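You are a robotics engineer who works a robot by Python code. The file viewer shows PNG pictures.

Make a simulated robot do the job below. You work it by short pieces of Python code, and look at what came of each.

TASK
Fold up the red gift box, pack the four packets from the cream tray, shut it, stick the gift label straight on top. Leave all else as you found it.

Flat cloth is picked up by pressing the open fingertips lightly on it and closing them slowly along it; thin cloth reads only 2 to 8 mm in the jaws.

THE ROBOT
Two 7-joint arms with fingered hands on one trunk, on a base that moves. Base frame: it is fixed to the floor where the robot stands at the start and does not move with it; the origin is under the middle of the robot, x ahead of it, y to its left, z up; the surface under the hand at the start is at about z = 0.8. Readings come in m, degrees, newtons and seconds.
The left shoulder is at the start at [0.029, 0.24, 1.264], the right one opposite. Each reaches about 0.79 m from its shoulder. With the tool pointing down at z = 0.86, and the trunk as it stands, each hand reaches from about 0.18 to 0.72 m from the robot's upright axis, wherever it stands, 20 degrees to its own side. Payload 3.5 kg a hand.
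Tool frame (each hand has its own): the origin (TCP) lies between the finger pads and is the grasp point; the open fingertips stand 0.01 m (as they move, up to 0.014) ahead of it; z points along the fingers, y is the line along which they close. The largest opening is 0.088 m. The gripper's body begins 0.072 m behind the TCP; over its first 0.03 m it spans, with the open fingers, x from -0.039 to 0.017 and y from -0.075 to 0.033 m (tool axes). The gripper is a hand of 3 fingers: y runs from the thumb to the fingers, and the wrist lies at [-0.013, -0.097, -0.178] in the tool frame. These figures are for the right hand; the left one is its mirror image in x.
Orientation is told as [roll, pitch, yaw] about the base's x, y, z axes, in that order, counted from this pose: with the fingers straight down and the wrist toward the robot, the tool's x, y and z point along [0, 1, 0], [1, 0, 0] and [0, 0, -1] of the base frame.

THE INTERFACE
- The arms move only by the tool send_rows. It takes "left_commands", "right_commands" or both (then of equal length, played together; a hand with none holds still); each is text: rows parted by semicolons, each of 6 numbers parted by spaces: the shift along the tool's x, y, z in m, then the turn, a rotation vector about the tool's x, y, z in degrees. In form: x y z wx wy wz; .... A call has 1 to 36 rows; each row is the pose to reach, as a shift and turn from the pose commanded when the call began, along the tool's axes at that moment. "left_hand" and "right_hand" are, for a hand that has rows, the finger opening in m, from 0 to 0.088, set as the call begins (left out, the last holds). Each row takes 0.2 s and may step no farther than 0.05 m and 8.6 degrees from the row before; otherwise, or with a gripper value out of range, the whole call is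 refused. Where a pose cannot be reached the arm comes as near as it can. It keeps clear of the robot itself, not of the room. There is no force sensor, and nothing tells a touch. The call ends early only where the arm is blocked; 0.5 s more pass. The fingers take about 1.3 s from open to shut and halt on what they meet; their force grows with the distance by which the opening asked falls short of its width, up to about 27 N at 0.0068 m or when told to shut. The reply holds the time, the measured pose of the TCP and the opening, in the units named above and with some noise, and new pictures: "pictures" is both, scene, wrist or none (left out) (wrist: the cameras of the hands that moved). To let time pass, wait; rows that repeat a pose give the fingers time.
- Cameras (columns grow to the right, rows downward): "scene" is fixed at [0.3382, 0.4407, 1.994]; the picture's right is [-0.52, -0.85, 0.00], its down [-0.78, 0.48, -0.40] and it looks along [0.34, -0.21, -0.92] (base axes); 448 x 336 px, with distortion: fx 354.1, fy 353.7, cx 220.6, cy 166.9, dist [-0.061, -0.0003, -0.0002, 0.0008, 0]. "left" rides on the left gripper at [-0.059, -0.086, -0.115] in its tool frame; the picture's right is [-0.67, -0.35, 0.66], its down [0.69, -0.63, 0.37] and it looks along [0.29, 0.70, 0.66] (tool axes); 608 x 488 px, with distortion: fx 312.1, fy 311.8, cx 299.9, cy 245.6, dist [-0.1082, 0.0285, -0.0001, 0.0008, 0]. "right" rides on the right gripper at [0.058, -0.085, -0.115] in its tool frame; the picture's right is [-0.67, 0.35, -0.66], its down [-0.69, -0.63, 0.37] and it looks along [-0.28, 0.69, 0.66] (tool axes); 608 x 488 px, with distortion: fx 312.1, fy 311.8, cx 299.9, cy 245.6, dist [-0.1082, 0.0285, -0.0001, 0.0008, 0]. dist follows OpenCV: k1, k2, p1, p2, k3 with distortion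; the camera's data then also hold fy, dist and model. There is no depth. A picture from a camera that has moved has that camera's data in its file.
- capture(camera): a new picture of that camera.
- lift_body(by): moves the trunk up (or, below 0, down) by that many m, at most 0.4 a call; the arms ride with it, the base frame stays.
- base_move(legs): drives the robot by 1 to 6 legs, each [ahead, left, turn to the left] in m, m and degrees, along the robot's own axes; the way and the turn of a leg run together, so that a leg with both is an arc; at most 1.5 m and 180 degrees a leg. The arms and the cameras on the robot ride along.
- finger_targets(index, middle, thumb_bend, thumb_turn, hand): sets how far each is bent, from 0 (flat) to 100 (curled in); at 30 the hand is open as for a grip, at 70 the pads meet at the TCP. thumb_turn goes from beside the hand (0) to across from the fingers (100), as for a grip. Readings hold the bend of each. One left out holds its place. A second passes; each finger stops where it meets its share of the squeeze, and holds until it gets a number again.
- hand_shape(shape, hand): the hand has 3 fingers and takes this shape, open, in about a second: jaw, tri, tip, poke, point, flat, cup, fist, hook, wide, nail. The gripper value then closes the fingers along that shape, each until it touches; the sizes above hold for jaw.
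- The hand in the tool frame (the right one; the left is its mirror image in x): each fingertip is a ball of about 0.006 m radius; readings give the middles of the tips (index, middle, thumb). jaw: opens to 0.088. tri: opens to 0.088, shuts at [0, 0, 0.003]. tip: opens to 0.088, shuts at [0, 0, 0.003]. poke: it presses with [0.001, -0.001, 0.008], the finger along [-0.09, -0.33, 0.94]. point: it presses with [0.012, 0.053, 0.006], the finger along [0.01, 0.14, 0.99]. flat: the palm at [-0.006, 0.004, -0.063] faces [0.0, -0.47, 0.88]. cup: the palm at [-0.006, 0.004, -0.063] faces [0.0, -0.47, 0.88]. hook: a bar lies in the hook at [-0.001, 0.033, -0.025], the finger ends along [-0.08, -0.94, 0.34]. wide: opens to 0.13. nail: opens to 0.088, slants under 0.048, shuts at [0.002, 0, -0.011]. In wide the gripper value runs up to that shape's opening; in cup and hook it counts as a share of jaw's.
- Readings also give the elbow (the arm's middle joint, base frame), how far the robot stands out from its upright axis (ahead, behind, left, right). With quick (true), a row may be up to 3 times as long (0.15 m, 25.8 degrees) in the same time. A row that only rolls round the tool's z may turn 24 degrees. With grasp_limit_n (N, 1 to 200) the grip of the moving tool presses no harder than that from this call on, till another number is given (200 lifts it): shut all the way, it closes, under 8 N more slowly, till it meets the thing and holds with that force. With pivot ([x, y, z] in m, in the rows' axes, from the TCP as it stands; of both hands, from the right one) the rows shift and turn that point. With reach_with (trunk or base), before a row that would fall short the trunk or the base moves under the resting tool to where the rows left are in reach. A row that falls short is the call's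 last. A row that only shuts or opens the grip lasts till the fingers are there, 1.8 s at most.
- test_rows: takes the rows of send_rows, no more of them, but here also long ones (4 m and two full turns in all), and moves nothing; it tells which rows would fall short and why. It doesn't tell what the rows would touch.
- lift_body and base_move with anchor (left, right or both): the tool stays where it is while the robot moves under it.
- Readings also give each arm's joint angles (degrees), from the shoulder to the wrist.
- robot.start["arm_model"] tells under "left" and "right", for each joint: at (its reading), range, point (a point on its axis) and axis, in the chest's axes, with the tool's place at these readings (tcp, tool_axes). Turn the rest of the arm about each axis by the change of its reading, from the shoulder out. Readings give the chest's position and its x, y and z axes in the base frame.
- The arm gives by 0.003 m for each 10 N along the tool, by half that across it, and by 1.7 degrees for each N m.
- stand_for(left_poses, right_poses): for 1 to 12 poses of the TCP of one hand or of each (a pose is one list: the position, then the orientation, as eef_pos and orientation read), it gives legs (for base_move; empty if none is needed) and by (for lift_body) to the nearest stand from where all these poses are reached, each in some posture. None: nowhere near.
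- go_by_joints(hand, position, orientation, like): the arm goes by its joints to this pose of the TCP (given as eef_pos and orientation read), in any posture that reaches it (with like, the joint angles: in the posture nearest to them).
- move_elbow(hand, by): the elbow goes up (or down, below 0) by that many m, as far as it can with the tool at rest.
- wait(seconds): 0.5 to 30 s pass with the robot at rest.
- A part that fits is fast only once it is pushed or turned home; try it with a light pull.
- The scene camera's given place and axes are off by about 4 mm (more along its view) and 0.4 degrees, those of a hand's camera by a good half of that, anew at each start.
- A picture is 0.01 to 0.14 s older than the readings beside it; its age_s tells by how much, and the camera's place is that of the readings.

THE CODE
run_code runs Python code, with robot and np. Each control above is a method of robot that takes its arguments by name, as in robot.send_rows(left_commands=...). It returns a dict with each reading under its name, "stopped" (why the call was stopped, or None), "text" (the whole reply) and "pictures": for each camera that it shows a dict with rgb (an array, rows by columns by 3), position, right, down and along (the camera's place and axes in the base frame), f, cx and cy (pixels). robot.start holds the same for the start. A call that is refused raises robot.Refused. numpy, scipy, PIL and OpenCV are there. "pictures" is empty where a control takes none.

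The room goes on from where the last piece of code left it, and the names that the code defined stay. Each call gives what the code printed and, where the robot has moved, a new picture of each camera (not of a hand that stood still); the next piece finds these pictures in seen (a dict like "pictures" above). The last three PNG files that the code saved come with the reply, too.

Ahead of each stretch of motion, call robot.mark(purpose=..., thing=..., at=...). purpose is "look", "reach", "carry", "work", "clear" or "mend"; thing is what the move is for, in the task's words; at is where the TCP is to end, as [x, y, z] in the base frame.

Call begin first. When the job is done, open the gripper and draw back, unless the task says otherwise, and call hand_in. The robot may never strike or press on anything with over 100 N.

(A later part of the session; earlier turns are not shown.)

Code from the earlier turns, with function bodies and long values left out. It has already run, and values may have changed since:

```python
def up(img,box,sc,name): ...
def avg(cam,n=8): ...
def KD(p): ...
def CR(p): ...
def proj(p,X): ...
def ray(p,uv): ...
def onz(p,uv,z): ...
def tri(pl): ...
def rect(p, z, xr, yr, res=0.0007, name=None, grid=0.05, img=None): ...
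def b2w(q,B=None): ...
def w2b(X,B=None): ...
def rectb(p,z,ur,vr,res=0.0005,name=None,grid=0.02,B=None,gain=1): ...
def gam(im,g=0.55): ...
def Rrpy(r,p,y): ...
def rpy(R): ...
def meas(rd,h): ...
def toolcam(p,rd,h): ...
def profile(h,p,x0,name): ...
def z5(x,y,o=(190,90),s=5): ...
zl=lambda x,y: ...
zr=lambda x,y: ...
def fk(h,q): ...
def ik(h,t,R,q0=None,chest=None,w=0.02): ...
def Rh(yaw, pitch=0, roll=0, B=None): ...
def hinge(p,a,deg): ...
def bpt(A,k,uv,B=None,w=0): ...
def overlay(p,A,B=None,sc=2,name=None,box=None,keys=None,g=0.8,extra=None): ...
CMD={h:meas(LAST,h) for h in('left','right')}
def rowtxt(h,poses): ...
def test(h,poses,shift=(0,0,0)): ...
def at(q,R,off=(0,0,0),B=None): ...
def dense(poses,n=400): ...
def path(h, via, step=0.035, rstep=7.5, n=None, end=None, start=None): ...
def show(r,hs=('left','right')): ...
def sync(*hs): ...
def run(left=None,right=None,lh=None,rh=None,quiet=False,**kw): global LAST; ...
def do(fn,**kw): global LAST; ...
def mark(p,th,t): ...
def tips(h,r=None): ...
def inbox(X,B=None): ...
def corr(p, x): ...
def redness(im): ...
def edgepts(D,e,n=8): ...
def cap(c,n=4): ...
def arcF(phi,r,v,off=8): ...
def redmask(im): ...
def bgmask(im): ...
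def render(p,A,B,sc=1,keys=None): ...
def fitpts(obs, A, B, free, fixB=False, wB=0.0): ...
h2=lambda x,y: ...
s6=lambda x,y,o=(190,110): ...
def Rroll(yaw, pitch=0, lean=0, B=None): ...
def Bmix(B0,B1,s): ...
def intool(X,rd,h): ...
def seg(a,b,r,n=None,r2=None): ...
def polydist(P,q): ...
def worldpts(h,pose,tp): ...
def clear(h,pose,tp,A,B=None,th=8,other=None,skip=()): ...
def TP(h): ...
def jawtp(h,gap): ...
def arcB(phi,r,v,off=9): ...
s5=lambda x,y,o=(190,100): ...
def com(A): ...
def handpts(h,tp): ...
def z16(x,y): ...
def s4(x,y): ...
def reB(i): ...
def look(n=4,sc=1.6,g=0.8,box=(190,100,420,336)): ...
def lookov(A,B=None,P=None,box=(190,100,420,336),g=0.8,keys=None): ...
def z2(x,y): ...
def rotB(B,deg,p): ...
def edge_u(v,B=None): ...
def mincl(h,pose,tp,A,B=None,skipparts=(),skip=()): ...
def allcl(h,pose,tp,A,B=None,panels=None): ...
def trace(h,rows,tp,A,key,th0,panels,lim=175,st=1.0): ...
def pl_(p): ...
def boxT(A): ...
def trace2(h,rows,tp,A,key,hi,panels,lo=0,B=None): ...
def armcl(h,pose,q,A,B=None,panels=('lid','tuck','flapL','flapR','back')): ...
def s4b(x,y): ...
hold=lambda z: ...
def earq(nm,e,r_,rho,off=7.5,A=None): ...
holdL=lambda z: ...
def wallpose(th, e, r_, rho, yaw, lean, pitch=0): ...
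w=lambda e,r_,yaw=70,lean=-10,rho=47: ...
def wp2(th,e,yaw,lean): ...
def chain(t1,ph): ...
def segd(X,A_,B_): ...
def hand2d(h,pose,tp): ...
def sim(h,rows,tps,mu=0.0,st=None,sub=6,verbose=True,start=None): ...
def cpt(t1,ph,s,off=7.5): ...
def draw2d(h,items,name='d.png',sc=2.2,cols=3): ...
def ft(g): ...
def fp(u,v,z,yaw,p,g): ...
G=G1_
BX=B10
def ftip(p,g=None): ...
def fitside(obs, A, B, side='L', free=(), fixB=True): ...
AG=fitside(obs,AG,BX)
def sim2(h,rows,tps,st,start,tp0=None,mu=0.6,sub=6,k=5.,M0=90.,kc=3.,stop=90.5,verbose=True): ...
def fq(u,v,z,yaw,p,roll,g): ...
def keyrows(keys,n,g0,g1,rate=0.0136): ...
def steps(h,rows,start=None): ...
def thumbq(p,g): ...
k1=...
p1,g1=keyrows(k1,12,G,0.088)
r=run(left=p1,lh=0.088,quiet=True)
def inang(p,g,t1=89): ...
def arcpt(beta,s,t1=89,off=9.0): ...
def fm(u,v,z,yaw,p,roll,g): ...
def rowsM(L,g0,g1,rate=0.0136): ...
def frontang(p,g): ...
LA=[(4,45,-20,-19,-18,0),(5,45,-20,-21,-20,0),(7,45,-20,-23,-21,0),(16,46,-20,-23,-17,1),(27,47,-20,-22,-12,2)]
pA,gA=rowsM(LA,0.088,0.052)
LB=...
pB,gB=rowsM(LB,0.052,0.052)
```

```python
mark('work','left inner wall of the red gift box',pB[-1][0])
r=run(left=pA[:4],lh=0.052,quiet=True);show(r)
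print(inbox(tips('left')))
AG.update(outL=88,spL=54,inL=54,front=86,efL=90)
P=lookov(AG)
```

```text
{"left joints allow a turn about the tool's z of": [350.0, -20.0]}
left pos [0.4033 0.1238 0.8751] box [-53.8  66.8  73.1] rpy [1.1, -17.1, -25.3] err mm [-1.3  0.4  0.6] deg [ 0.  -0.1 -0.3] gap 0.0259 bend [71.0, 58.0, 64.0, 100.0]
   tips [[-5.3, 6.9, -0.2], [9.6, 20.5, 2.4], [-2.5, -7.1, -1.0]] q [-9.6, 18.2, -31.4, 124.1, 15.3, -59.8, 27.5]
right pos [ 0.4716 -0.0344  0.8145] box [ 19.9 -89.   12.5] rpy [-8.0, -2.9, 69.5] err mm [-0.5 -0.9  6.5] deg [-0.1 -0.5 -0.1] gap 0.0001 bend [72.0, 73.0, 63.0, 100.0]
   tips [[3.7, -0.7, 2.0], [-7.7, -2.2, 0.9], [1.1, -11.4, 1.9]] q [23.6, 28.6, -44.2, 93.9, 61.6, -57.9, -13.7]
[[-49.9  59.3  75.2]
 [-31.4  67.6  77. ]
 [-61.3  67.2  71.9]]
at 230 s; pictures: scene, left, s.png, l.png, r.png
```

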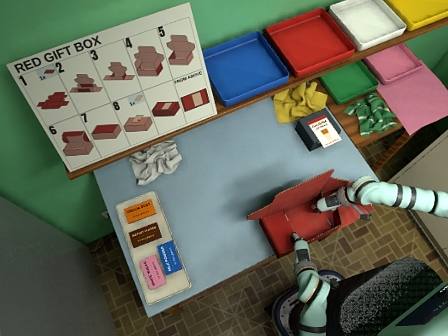

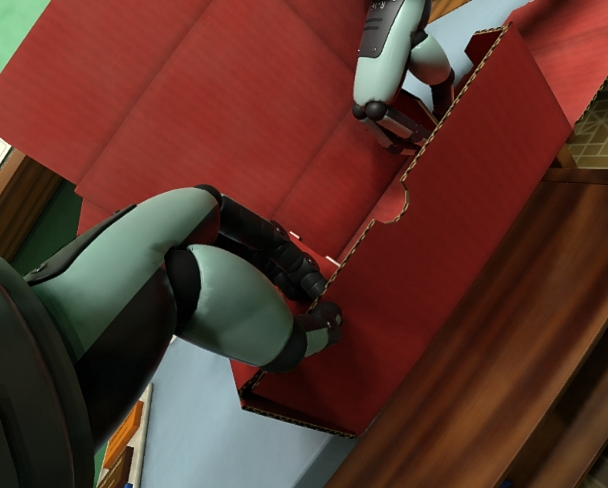

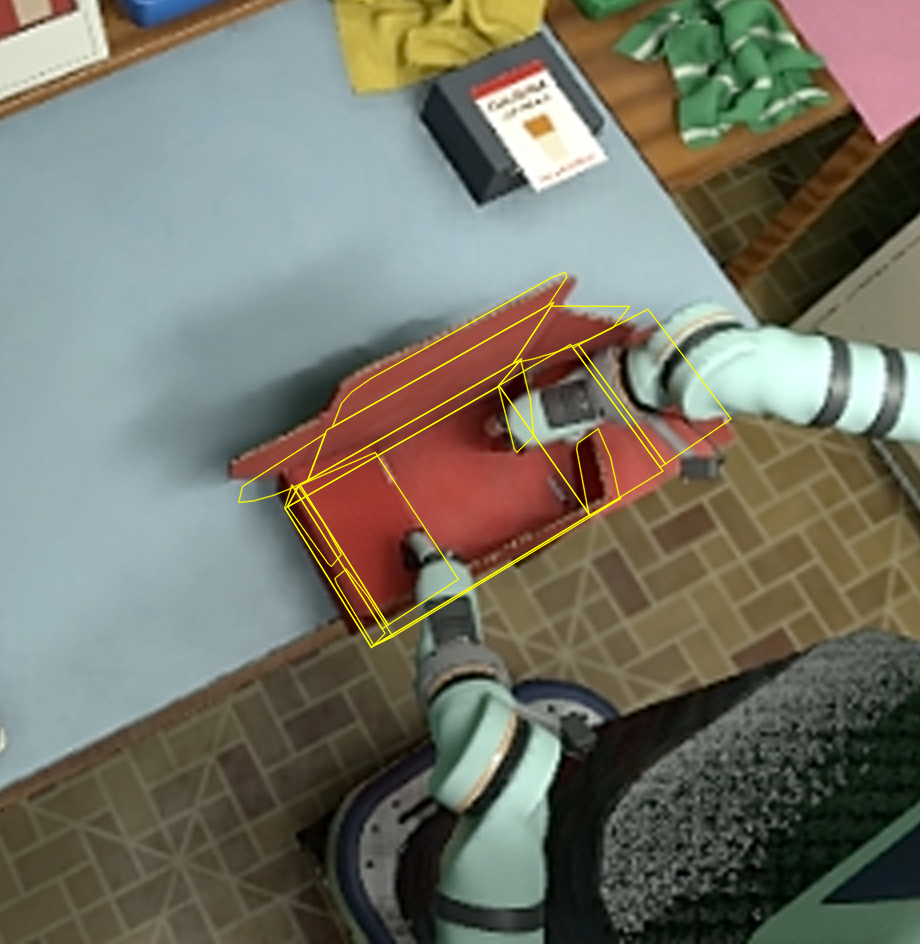

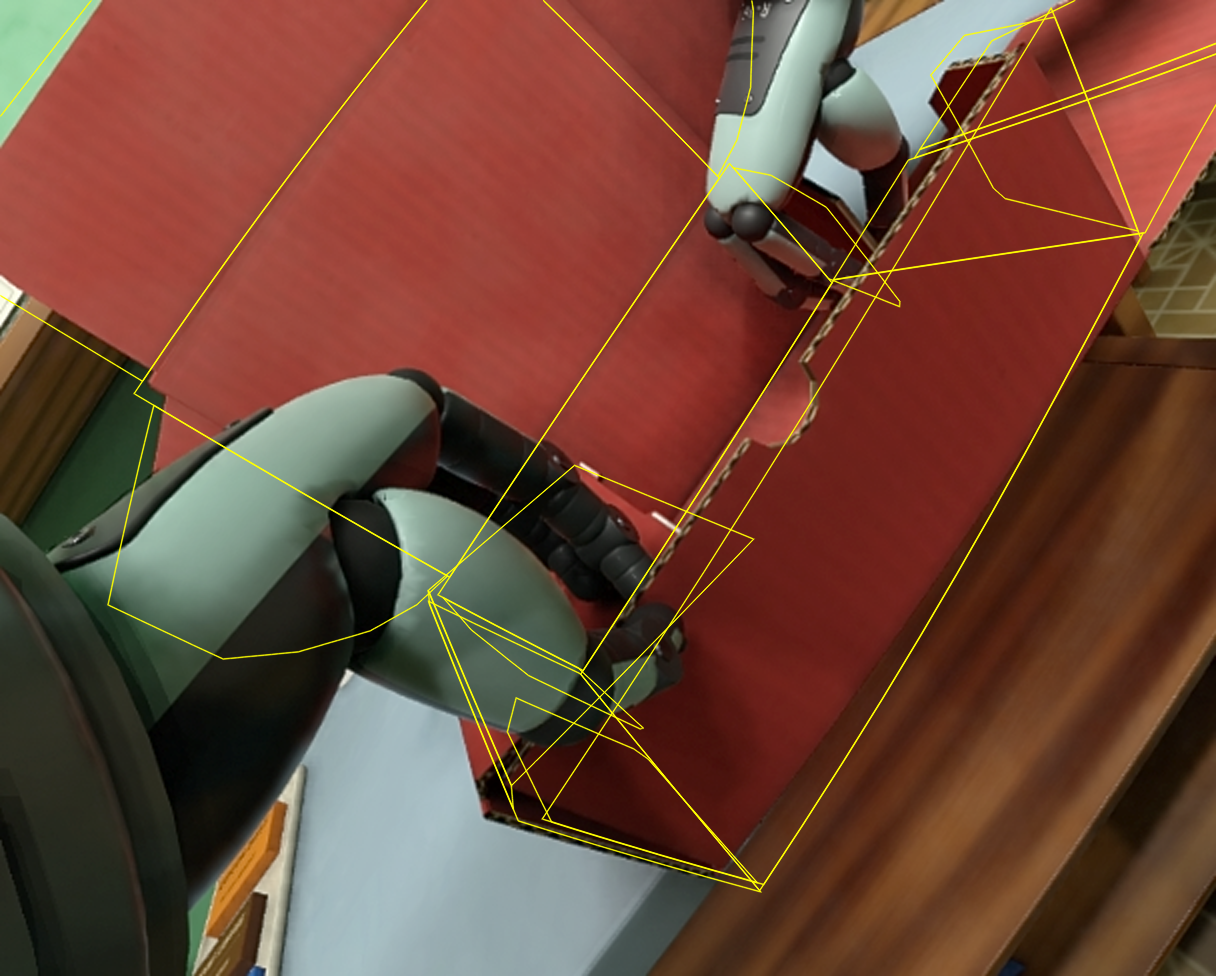

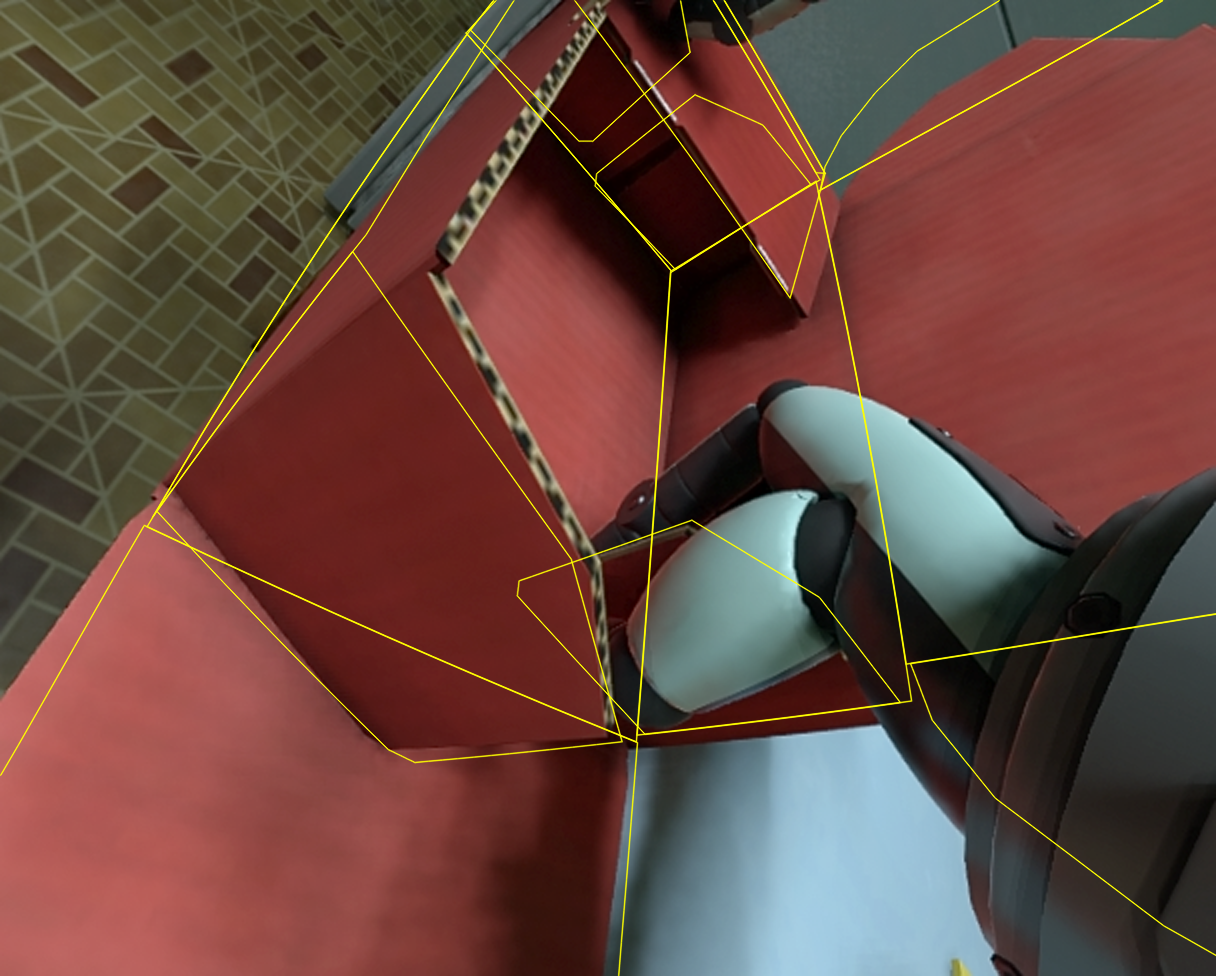

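```python
obs=[(P['left'],z2(484,792),'front',(-146,110.5)),(P['left'],z2(724,868),'base',(-67.5,112.5)),(P['left'],z2(1141,236),'base',(-67.5,-111.5)),(P['left'],z2(1019,48),'front',(-146,-110.5)),
(P['right'],z2(158,497),'base',(-68,-112.5)),(P['right'],z2(630,746),'base',(67.5,-111.5)),(P['right'],z2(442,252),'front',(-146,-110.5)),(P['right'],z2(803,314),'inL',(60.5,275)),(P['right'],z2(838,203),'inL',(64,198)),
(P['left'],z2(150,383),'lid',(274,102)),(P['scene'],s4(348,630),'outL',(-68,192)),(P['scene'],s4(282,474),'outL',(68,192)),(P['left'],z2(484,815),'outL',(-68,192))]
A11,B11=fitpts(obs,dict(AG,front=92),BX,['front','outL','spL','lid'])
A11['spL']=A11['inL']=(A11['spL']+A11['inL'])/2;print(A11['spL']*2)
BX=B11;AG=A11
print(inbox(tips('left')),inbox(tips('right')))
P=lookov(AG,P=P)
```

```text
c [0.4616 0.0558] yaw -6.02 {'front': 91.2, 'outL': 83.7, 'spL': 57.8, 'lid': -1.9} res [ 5.   1.6  3.8  3.1  0.7  1.3  0.6  1.3  2.3  0.2 12.   3.8  2.1]
111.77011906800476
[[-60.6  54.4  75.2]
 [-42.8  64.   77. ]
 [-72.6  61.5  71.9]] [[ 16.  -88.3  10. ]
 [ 26.4 -92.7  12.6]
 [ 15.8 -99.3   9.9]]
at 230 s; pictures: s.png, l.png, r.png
```

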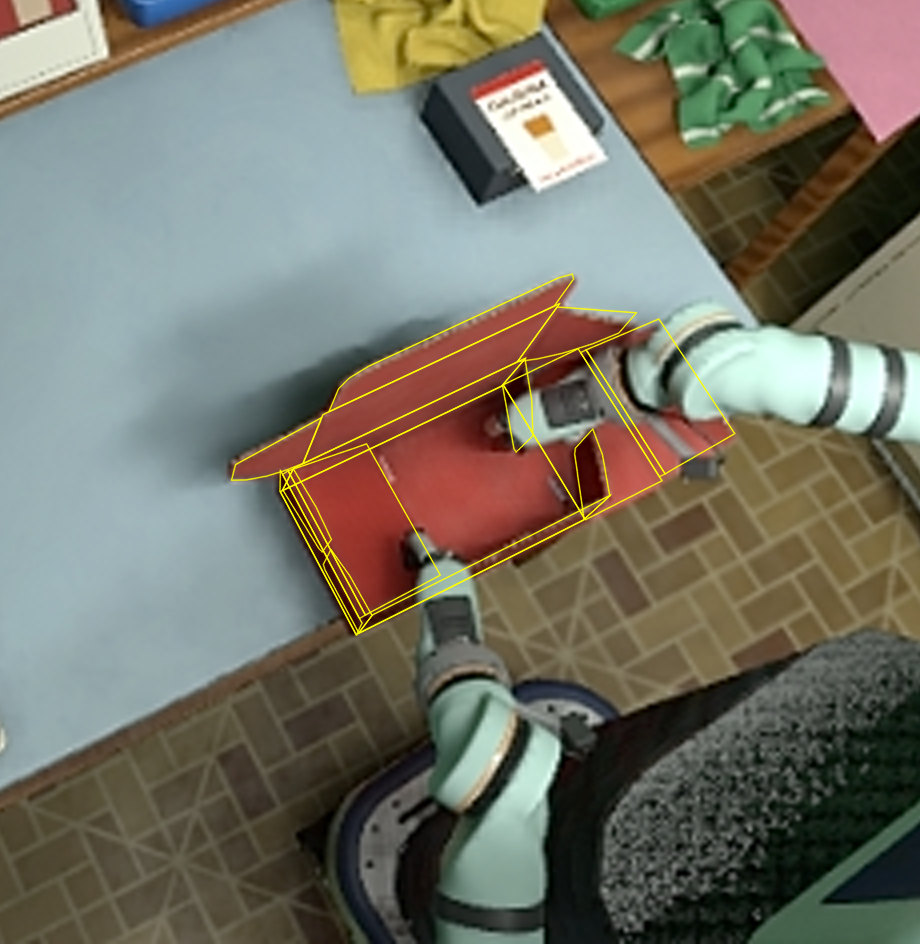

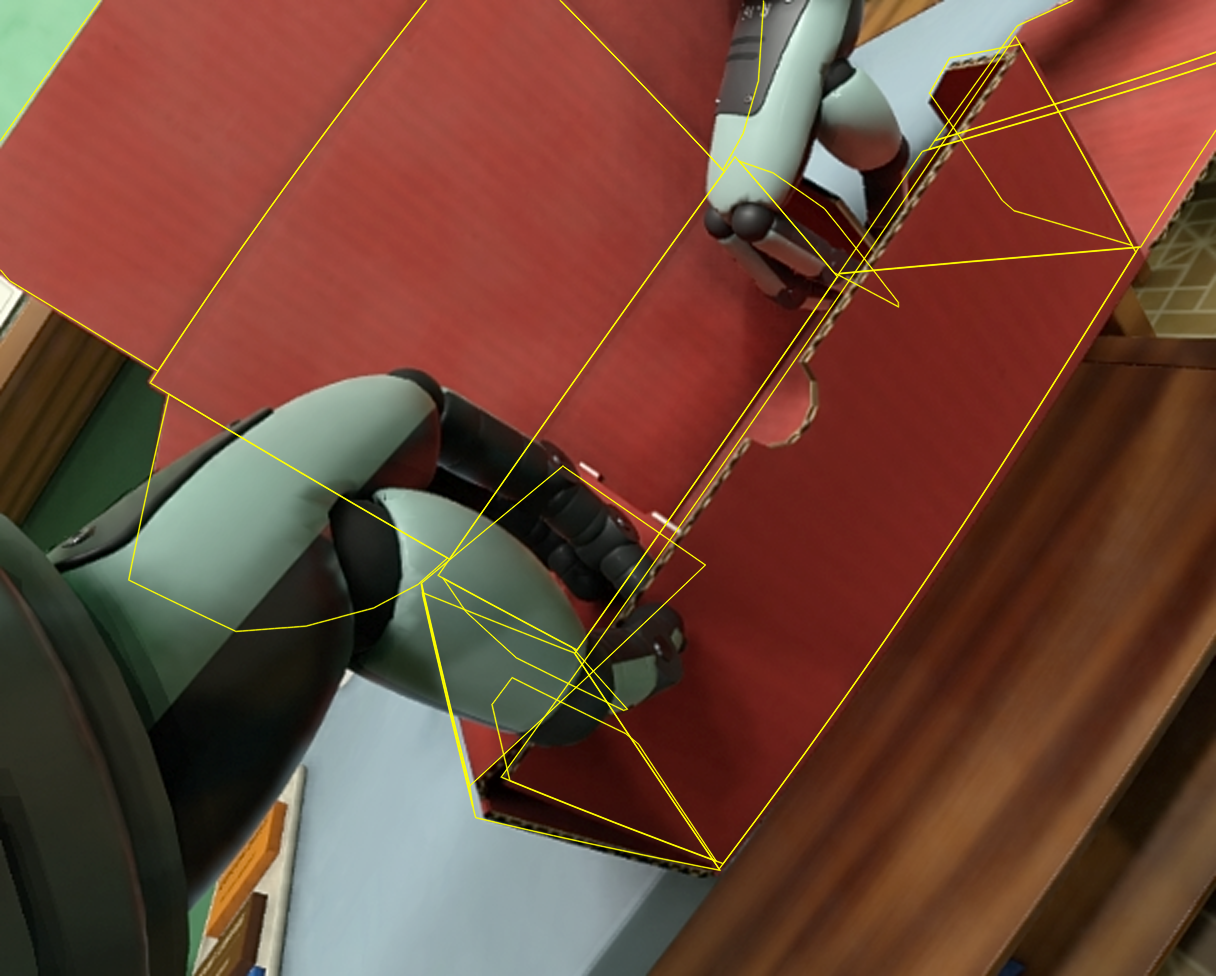

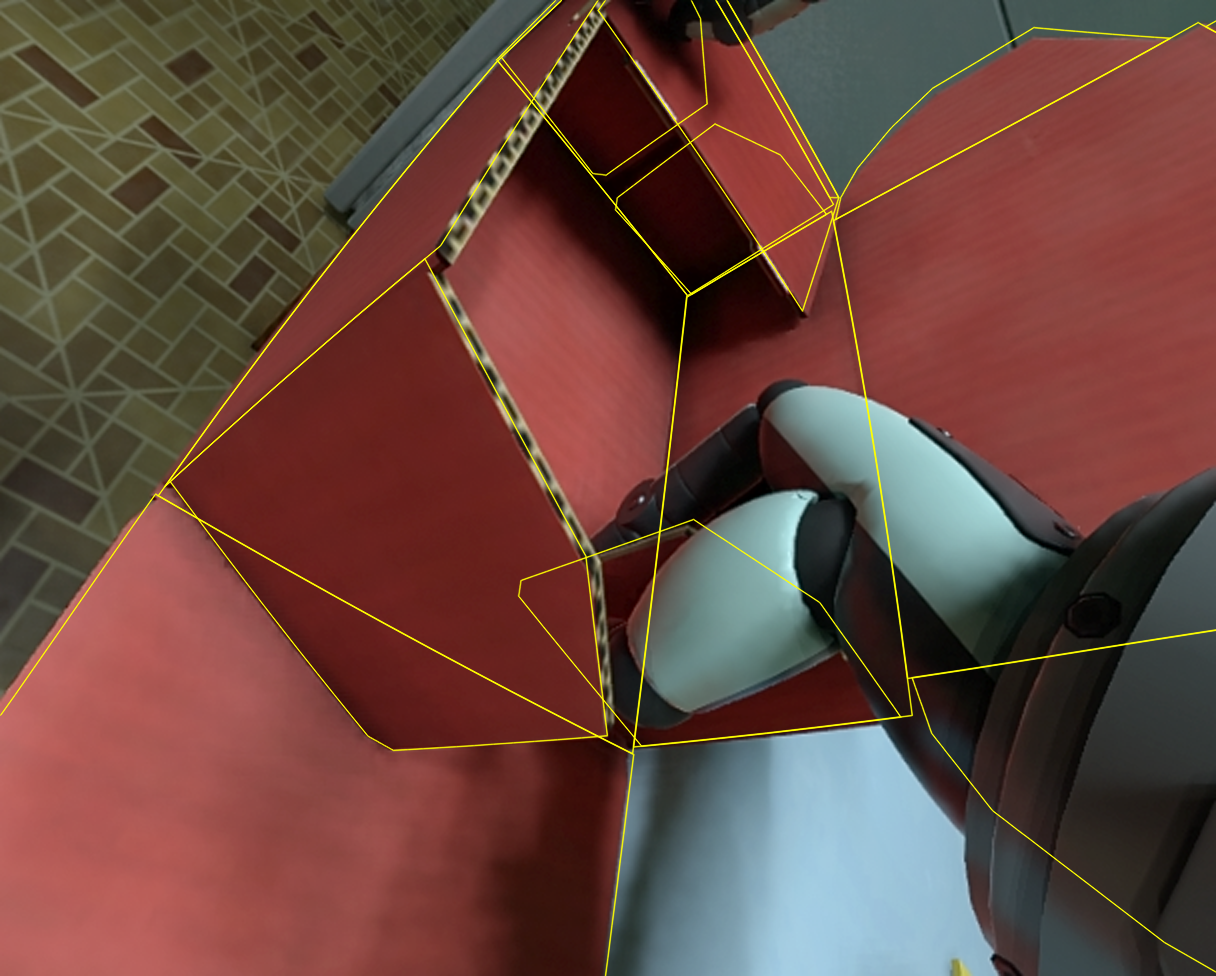

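```python
LC=[(19,48,-42,-18,-16,1.5),(22,48,-42,-18,-15,2)]
def rowsM(L,g0,g1,rate=0.0136,t1=87):
    rows=[];gs=[]
    for i,(beta,s,u,yaw,p,roll) in enumerate(L):
        g=g0+np.sign(g1-g0)*min(abs(g1-g0),rate*(i+1));v,z=arcpt(beta,s,t1);rows.append(fm(u,v,z,yaw,p,roll,g));gs.append(g)
    return rows,gs
pC,gC=rowsM(LC,0.026,0.026)
print(inbox(CMD['left'][0]),[inbox(p[0]) for p in pC],steps('left',pC))
for p,g in zip(pC,gC): print(round(g,3),ftip(p,g).round(),thumbq(p,g).round(),frontang(p,g),inang(p,g,86))
r=run(left=pC[:1],lh=0.026,quiet=True);show(r)
print(inbox(tips('left')))
P=lookov(AG)
```

```text
[-63.7  61.3  72.5] [array([-62.9,  60.8,  73.3]), array([-62.9,  61.1,  70.9])] (array([1., 2.]), array([1.6, 1.1]))
0.026 [-44.  57.  76.] [-81.  67.  66.] (86.5, (-134, 67, -9)) (np.float64(114.0), ('inL', (-42, 247, -10)), 59.7)
0.026 [-44.  57.  73.] [-81.  67.  64.] (86.0, (-132, 67, -9)) (np.float64(117.0), ('inL', (-42, 247, -10)), 58.8)
{"left joints allow a turn about the tool's z of": [350.0, -20.0]}
left pos [0.4044 0.1227 0.877 ] box [-63.9  60.6  75. ] rpy [1.9, -16.1, -24.3] err mm [-1.  -0.1  1.7] deg [ 0.3 -0.2 -0.2] gap 0.0241 bend [71.0, 58.0, 60.0, 100.0]
   tips [[-5.3, 6.9, -0.2], [8.8, 19.6, 0.8], [-1.7, -8.9, 0.4]] q [-9.4, 16.4, -31.2, 124.1, 14.3, -62.9, 28.3]
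right pos [ 0.4716 -0.0345  0.8147] box [ 19.4 -88.7  12.7] rpy [-8.0, -2.9, 69.5] err mm [-0.5 -1.   6.7] deg [-0.1 -0.5 -0.1] gap 0.0001 bend [72.0, 73.0, 63.0, 100.0]
   tips [[4.7, -2.0, 2.3], [-7.7, -2.7, 1.6], [0.8, -11.9, 1.6]] q [23.6, 28.6, -44.2, 93.9, 61.5, -57.9, -13.7]
[[-59.3  53.4  76.9]
 [-43.1  63.   79.9]
 [-72.4  61.6  72.1]]
at 231 s; pictures: scene, s.png, l.png, r.png
```

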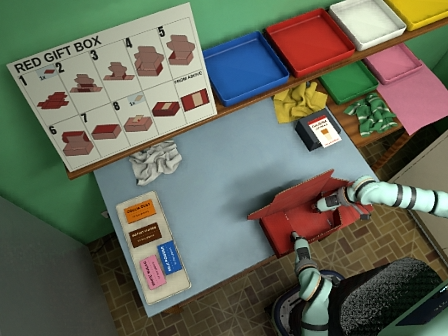

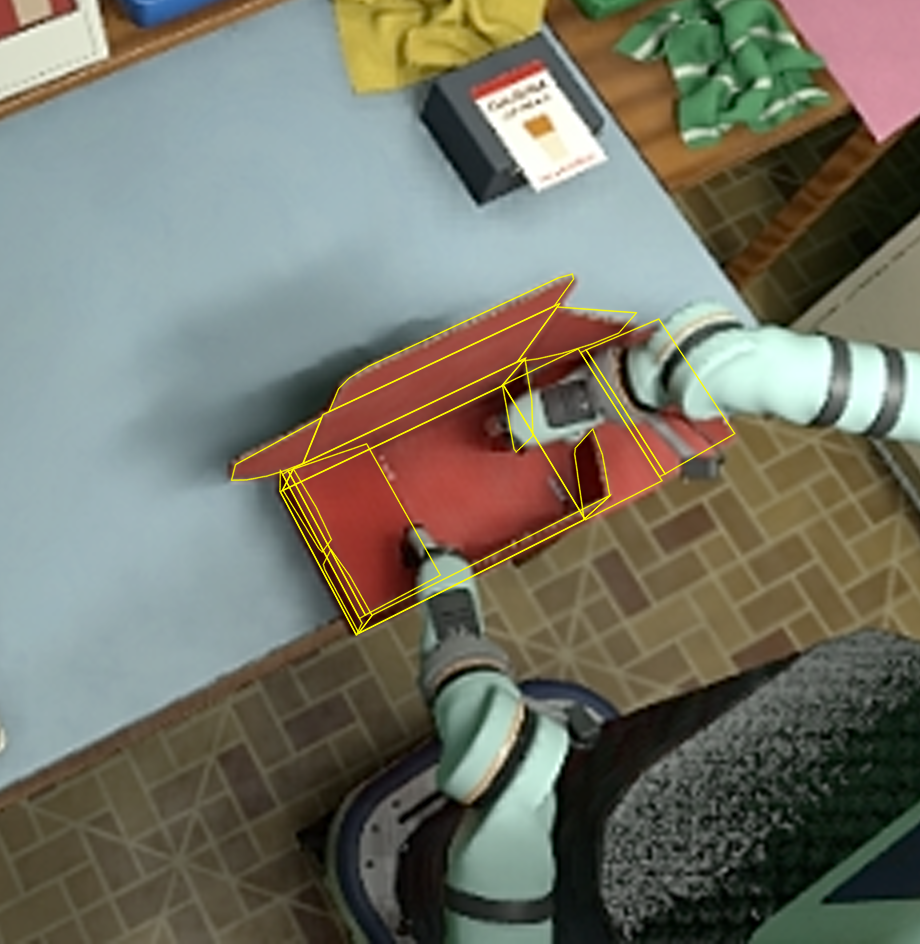

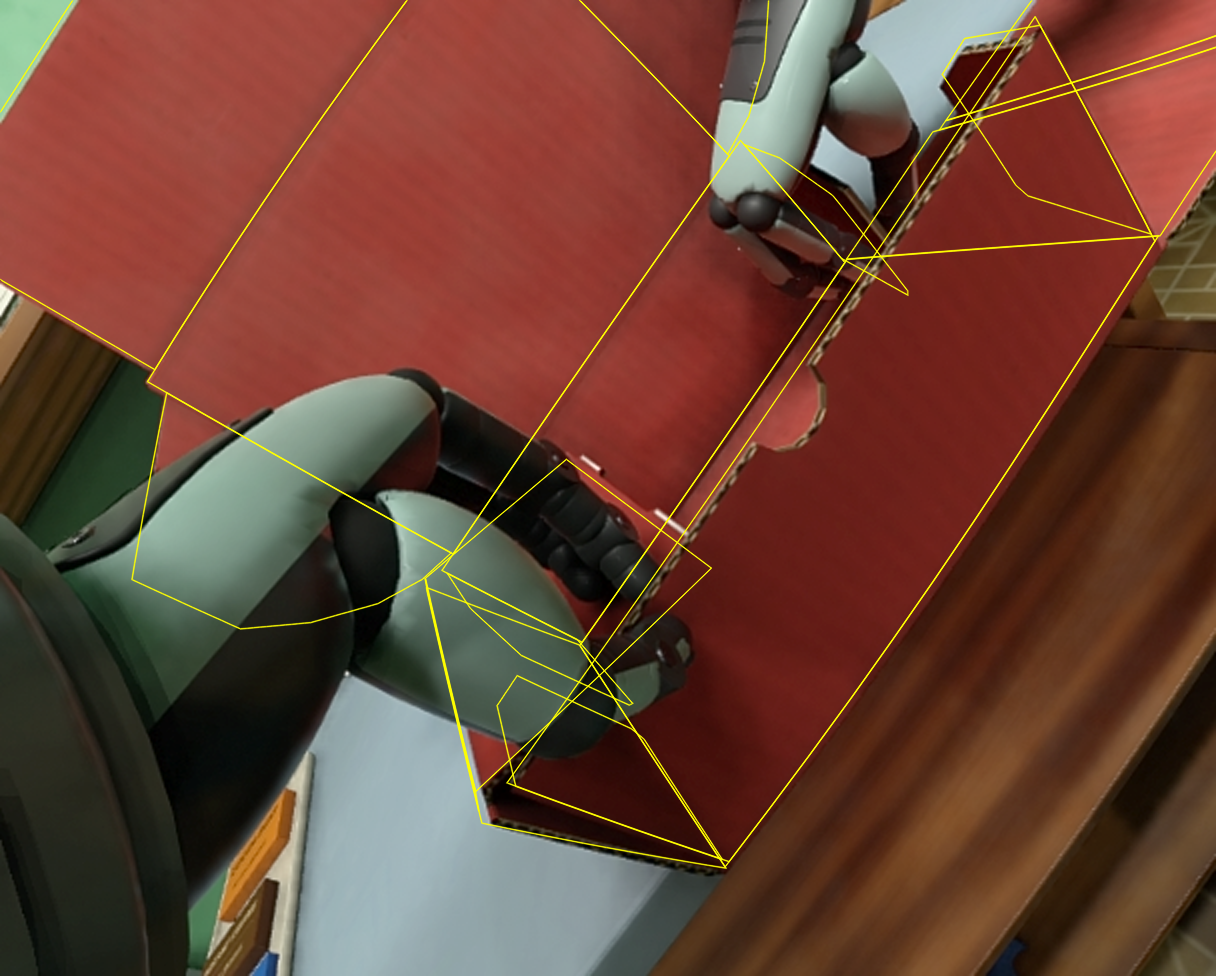

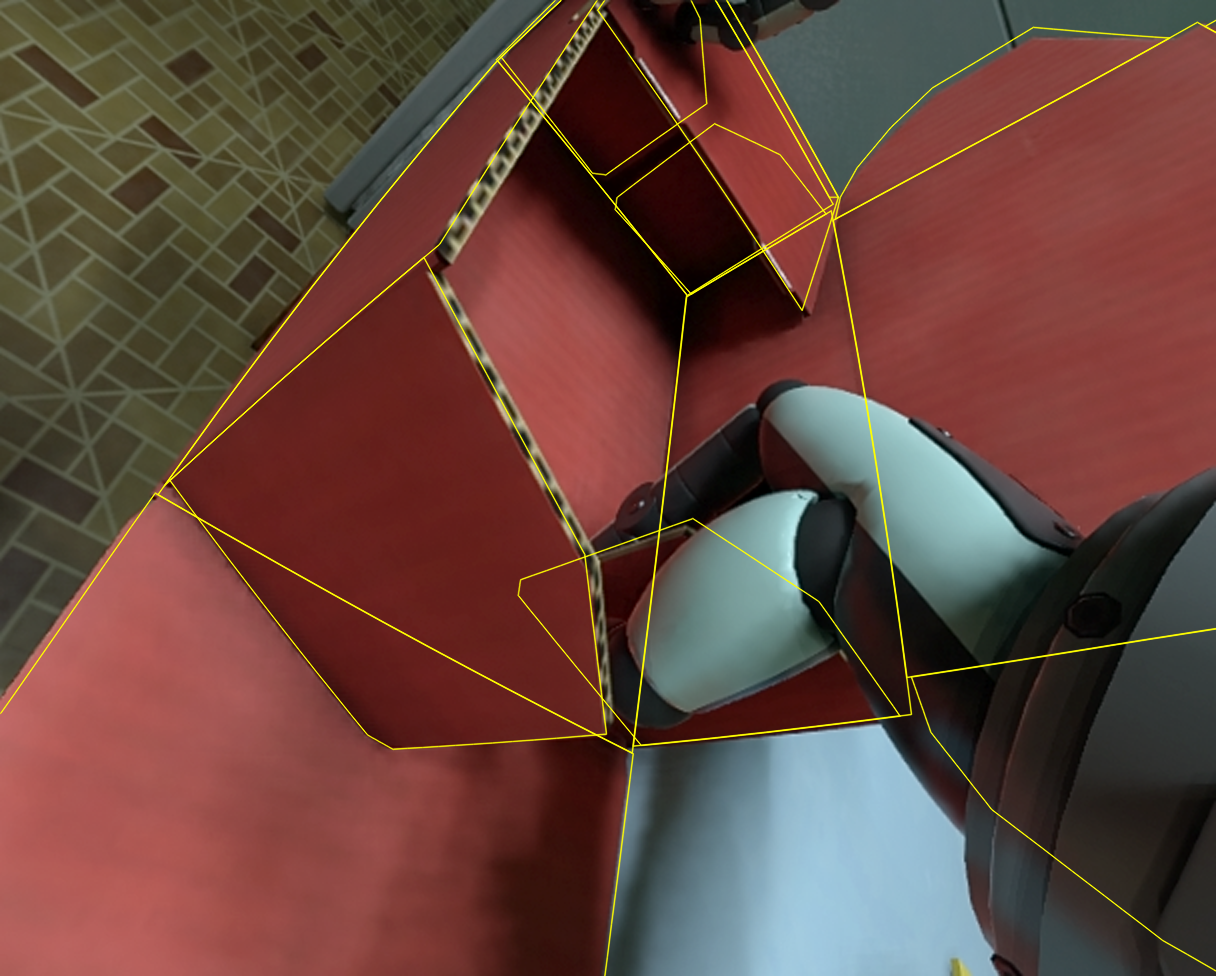

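```python
tpL=TP('left').copy()
def rowsT(L,tp,t1=87,ut=-75.0):
    rows=[]
    for (beta,s,yaw,p,roll) in L:
        v,z=arcpt(beta,s,t1);R=Rh(yaw,p,roll);q=at((0,v,z),R,tp[1]/1000);du=ut-inbox(q[0]+R@(tp[2]/1000))[0]
        rows.append(at((du,v,z),R,tp[1]/1000))
    return rows
LD=[(26,48,-17,-13,2),(35,48,-15,-10,3),(44,48,-13,-8,4),(53,48,-10,-6,5),(62,48,-7,-5,5),(70,48,-4,-4,6),(78,48,-2,-4,7),(85,49,0,-4,8),(91,51,0,-4,8)]
pD=rowsT(LD,tpL)
for p,l in zip(pD,LD):
    A=dict(AG,front=89,outL=87,spL=(l[0]+93)/2,inL=(l[0]+93)/2)
    print(inbox(p[0]+(p[1]@tpL.T/1000).T).round().tolist(),{k:v[:2] for k,v in allcl('left',p,tpL,A,panels=['front','inL','spL','outL','lid','base']).items() if v[0]<20})
print(steps('left',pD),test('left',pD))
r=run(left=pD[:5],quiet=True);show(r)
print(inbox(tips('left')))
AG.update(front=89,outL=87,spL=77,inL=77)
P=lookov(AG)
```

```text
[[-62.0, 55.0, 67.0], [-45.0, 65.0, 70.0], [-75.0, 63.0, 63.0]] {'index': (0.7, 'front'), 'middle': (-0.0, 'inL'), 'thumb': (-2.6, 'front')}
[[-61.0, 56.0, 60.0], [-45.0, 67.0, 62.0], [-75.0, 64.0, 57.0]] {'index': (1.1, 'front'), 'middle': (0.0, 'inL'), 'thumb': (-2.5, 'front')}
[[-61.0, 60.0, 53.0], [-45.0, 70.0, 55.0], [-75.0, 66.0, 51.0]] {'index': (1.3, 'front'), 'middle': (-0.0, 'inL'), 'thumb': (-2.4, 'front')}
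[[-60.0, 63.0, 47.0], [-45.0, 75.0, 48.0], [-75.0, 70.0, 45.0]] {'index': (1.6, 'front'), 'middle': (-0.0, 'inL'), 'thumb': (-2.3, 'front')}
[[-60.0, 68.0, 42.0], [-46.0, 80.0, 43.0], [-75.0, 73.0, 40.0]] {'index': (1.9, 'front'), 'middle': (-0.0, 'inL'), 'thumb': (-2.2, 'front')}
[[-60.0, 73.0, 37.0], [-46.0, 86.0, 39.0], [-75.0, 77.0, 36.0]] {'index': (2.1, 'front'), 'middle': (-0.0, 'inL'), 'thumb': (-2.1, 'front')}
[[-59.0, 78.0, 34.0], [-46.0, 92.0, 35.0], [-75.0, 82.0, 32.0]] {'index': (2.2, 'front'), 'middle': (-0.0, 'inL'), 'thumb': (-2.0, 'front'), 'palm': (16.9, 'front')}
[[-59.0, 83.0, 30.0], [-47.0, 97.0, 32.0], [-75.0, 87.0, 29.0]] {'index': (2.3, 'front'), 'middle': (-0.0, 'inL'), 'thumb': (-2.0, 'front'), 'palm': (13.8, 'front')}
[[-59.0, 88.0, 26.0], [-47.0, 103.0, 28.0], [-75.0, 92.0, 25.0]] {'index': (2.3, 'front'), 'middle': (0.0, 'inL'), 'thumb': (-2.0, 'front'), 'palm': (9.5, 'spL')}
(array([8., 7., 7., 7., 7., 6., 6., 6., 6.]), array([3.2, 3.8, 3.1, 3.8, 3.2, 3.4, 2.3, 2.3, 0. ])) ['every row is in reach']
{"left joints allow a turn about the tool's z of": [350.0, -20.0]}
left pos [0.4033 0.1344 0.8432] box [-66.2  72.1  41.2] rpy [5.4, -5.1, -13.0] err mm [-0.3 -1.9  0. ] deg [ 0.4 -0.2  0.1] gap 0.0229 bend [71.0, 58.0, 62.0, 100.0]
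   tips [[-3.4, 6.8, -0.5], [10.2, 19.8, 1.6], [-2.1, -7.3, 0.0]] q [-6.8, 10.2, -32.5, 118.5, 8.1, -79.7, 42.1]
right pos [ 0.4715 -0.0358  0.8146] box [ 19.5 -90.   12.6] rpy [-8.0, -2.9, 69.5] err mm [-0.6 -2.3  6.6] deg [-0.1 -0.5 -0.1] gap 0.0001 bend [72.0, 73.0, 63.0, 100.0]
   tips [[4.7, -2.0, 2.3], [-7.7, -2.7, 1.6], [0.6, -11.0, 1.4]] q [23.6, 28.6, -44.2, 93.9, 61.6, -58.0, -13.7]
[[-59.9  67.8  42. ]
 [-45.3  79.9  42.3]
 [-73.7  70.9  40.4]]
at 233 s; pictures: scene, left, s.png, l.png, r.png
```

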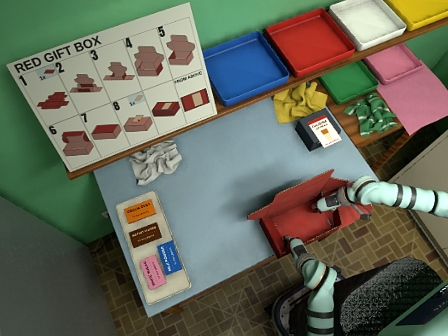

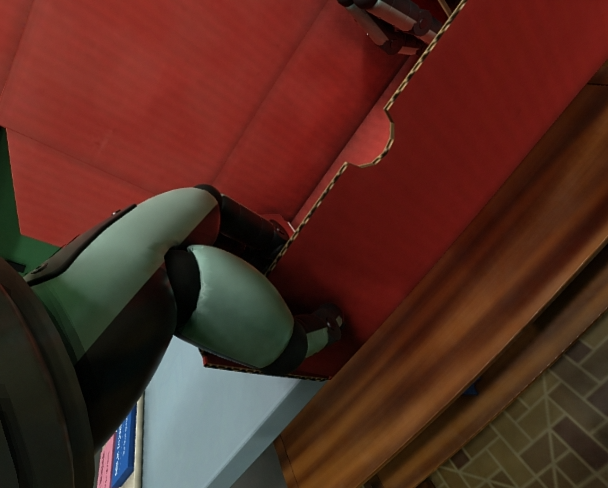

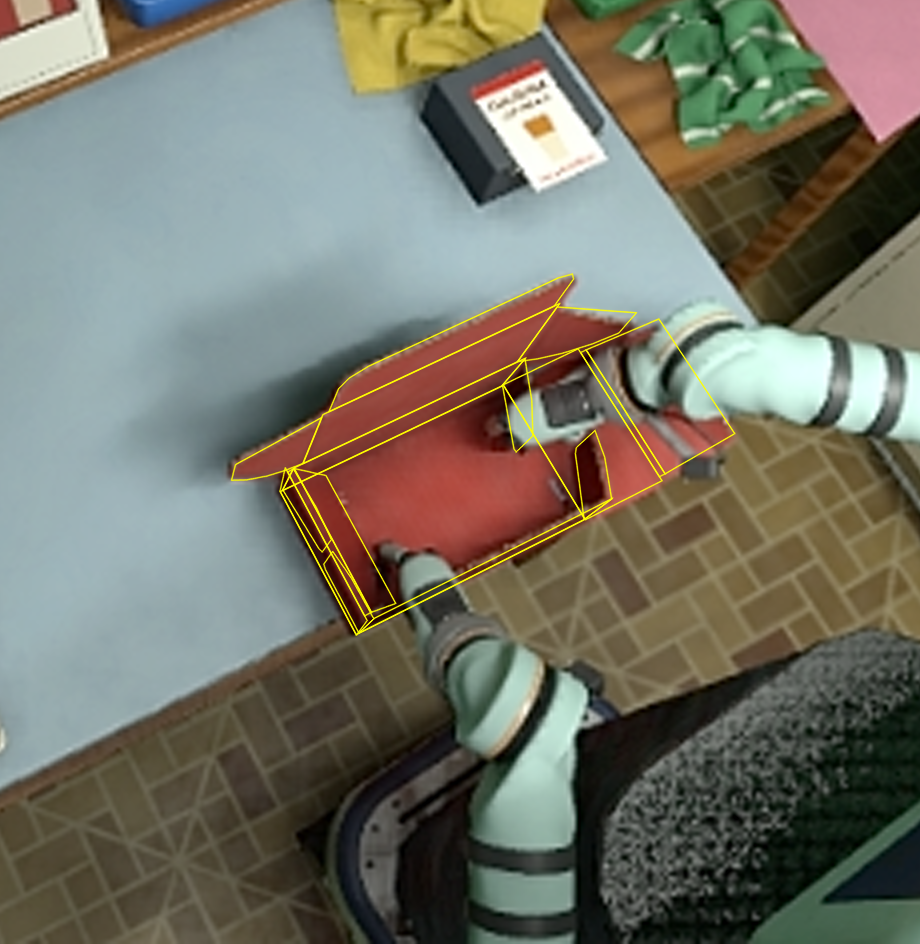

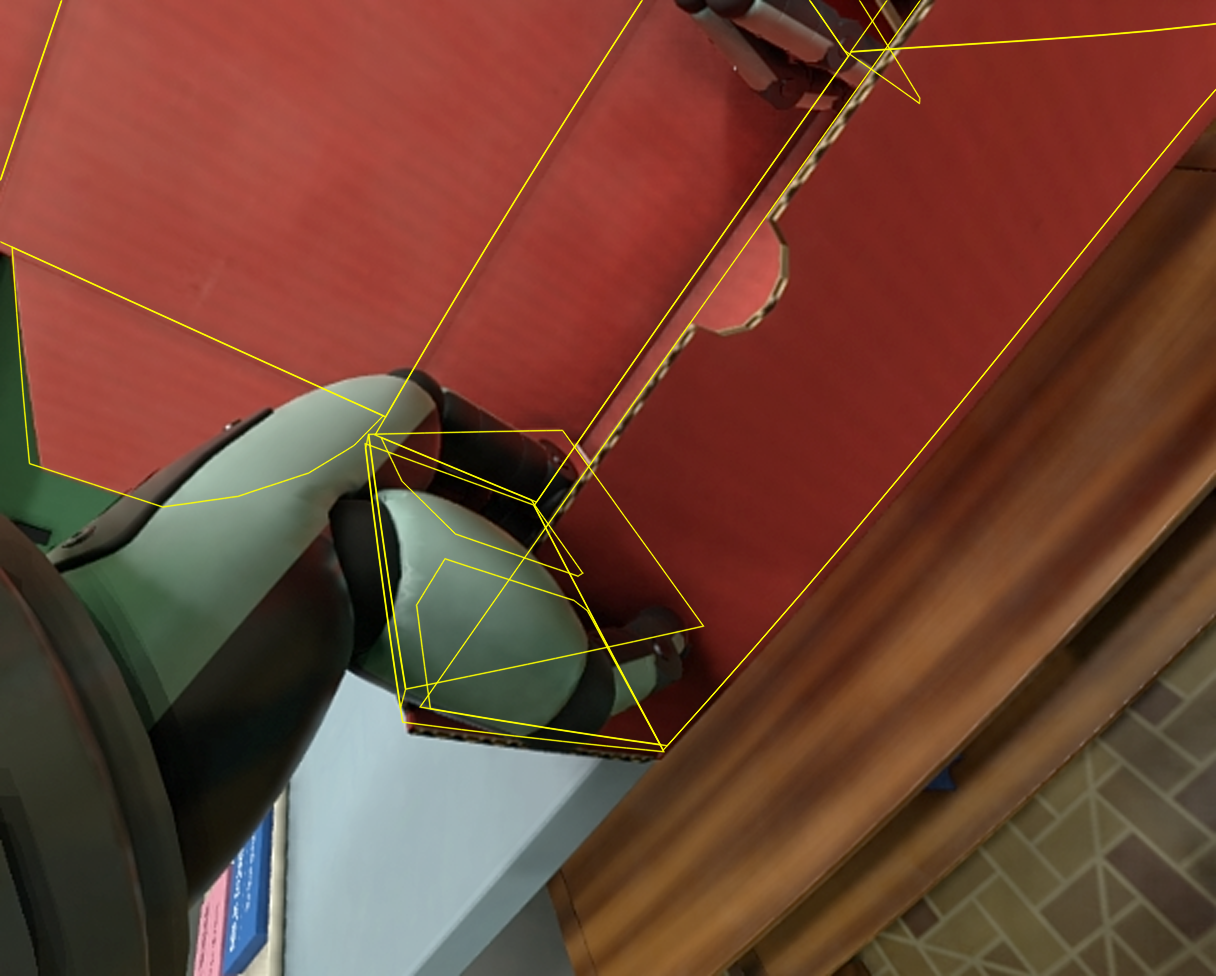

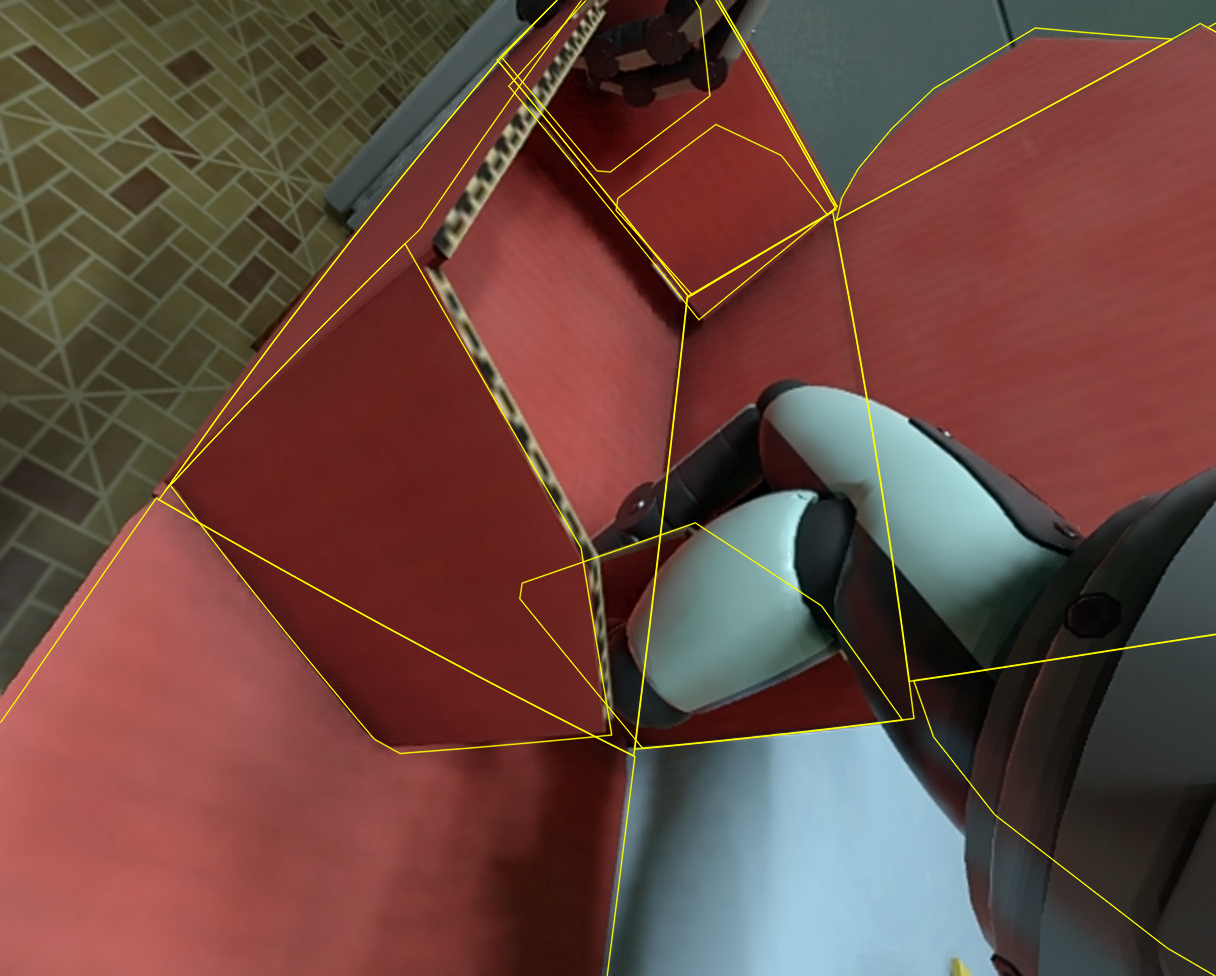

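```python
r=run(left=pD[5:],quiet=True);show(r)
print(r['text'][:600])
print(inbox(tips('left')))
AG.update(front=91,outL=90,spL=90,inL=90,ebL=90)
P=lookov(AG)
```

```text
{"left joints allow a turn about the tool's z of": [350.0, -30.0]}
left pos [0.4076 0.1532 0.8294] box [-63.9  91.2  27.4] rpy [8.4, -4.3, -6.4] err mm [ 2.  -2.7  0.9] deg [ 0.4 -0.3 -0.3] gap 0.022 bend [71.0, 60.0, 63.0, 100.0]
   tips [[-3.4, 6.8, -0.5], [8.9, 19.1, 1.6], [-0.9, -9.2, -0.1]] q [-4.6, 12.8, -35.3, 115.8, 3.6, -83.8, 53.8]
right pos [ 0.4714 -0.0359  0.8143] box [ 19.4 -90.1  12.3] rpy [-7.9, -2.9, 69.5] err mm [-0.7 -2.4  6.3] deg [-0.1 -0.4 -0.1] gap 0.0001 bend [72.0, 73.0, 62.0, 100.0]
   tips [[4.5, -2.6, 2.6], [-7.6, -2.6, 1.7], [0.5, -11.8, 1.2]] q [23.6, 28.6, -44.3, 93.9, 61.6, -58.0, -13.7]
clock: 233.9
left_eef_pos: [0.4076, 0.1532, 0.8294]
left_orientation: [8.4, -4.3, -6.4]
left_finger_gap: 0.022
left_shape: jaw
left_bend: [71.0, 60.0, 63.0, 100.0]
left_fingertips: [[-0.0034, 0.0068, -0.0005], [0.0089, 0.0191, 0.0016], [-0.0009, -0.0092, -0.0001]]
left_joint angles: [-4.6, 12.8, -35.3, 115.8, 3.6, -83.8, 53.8]
left_elbow: [0.0674, 0.3184, 0.9644]
right_eef_pos: [0.4714, -0.0359, 0.8143]
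right_orientation: [-7.9, -2.9, 69.5]
right_finger_gap: 0.0001
right_shape: jaw
right_bend: [72.0, 73.0, 62.0, 100.0]
right_fingertips: [[0.0045, -0.0026, 0.0026], [-0.0076, -0.0026, 0.0017], [
[[-57.1  87.7  27.9]
 [-44.8 100.1  28.6]
 [-73.1  90.4  26.7]]
at 234 s; pictures: scene, left, s.png, l.png, r.png
```

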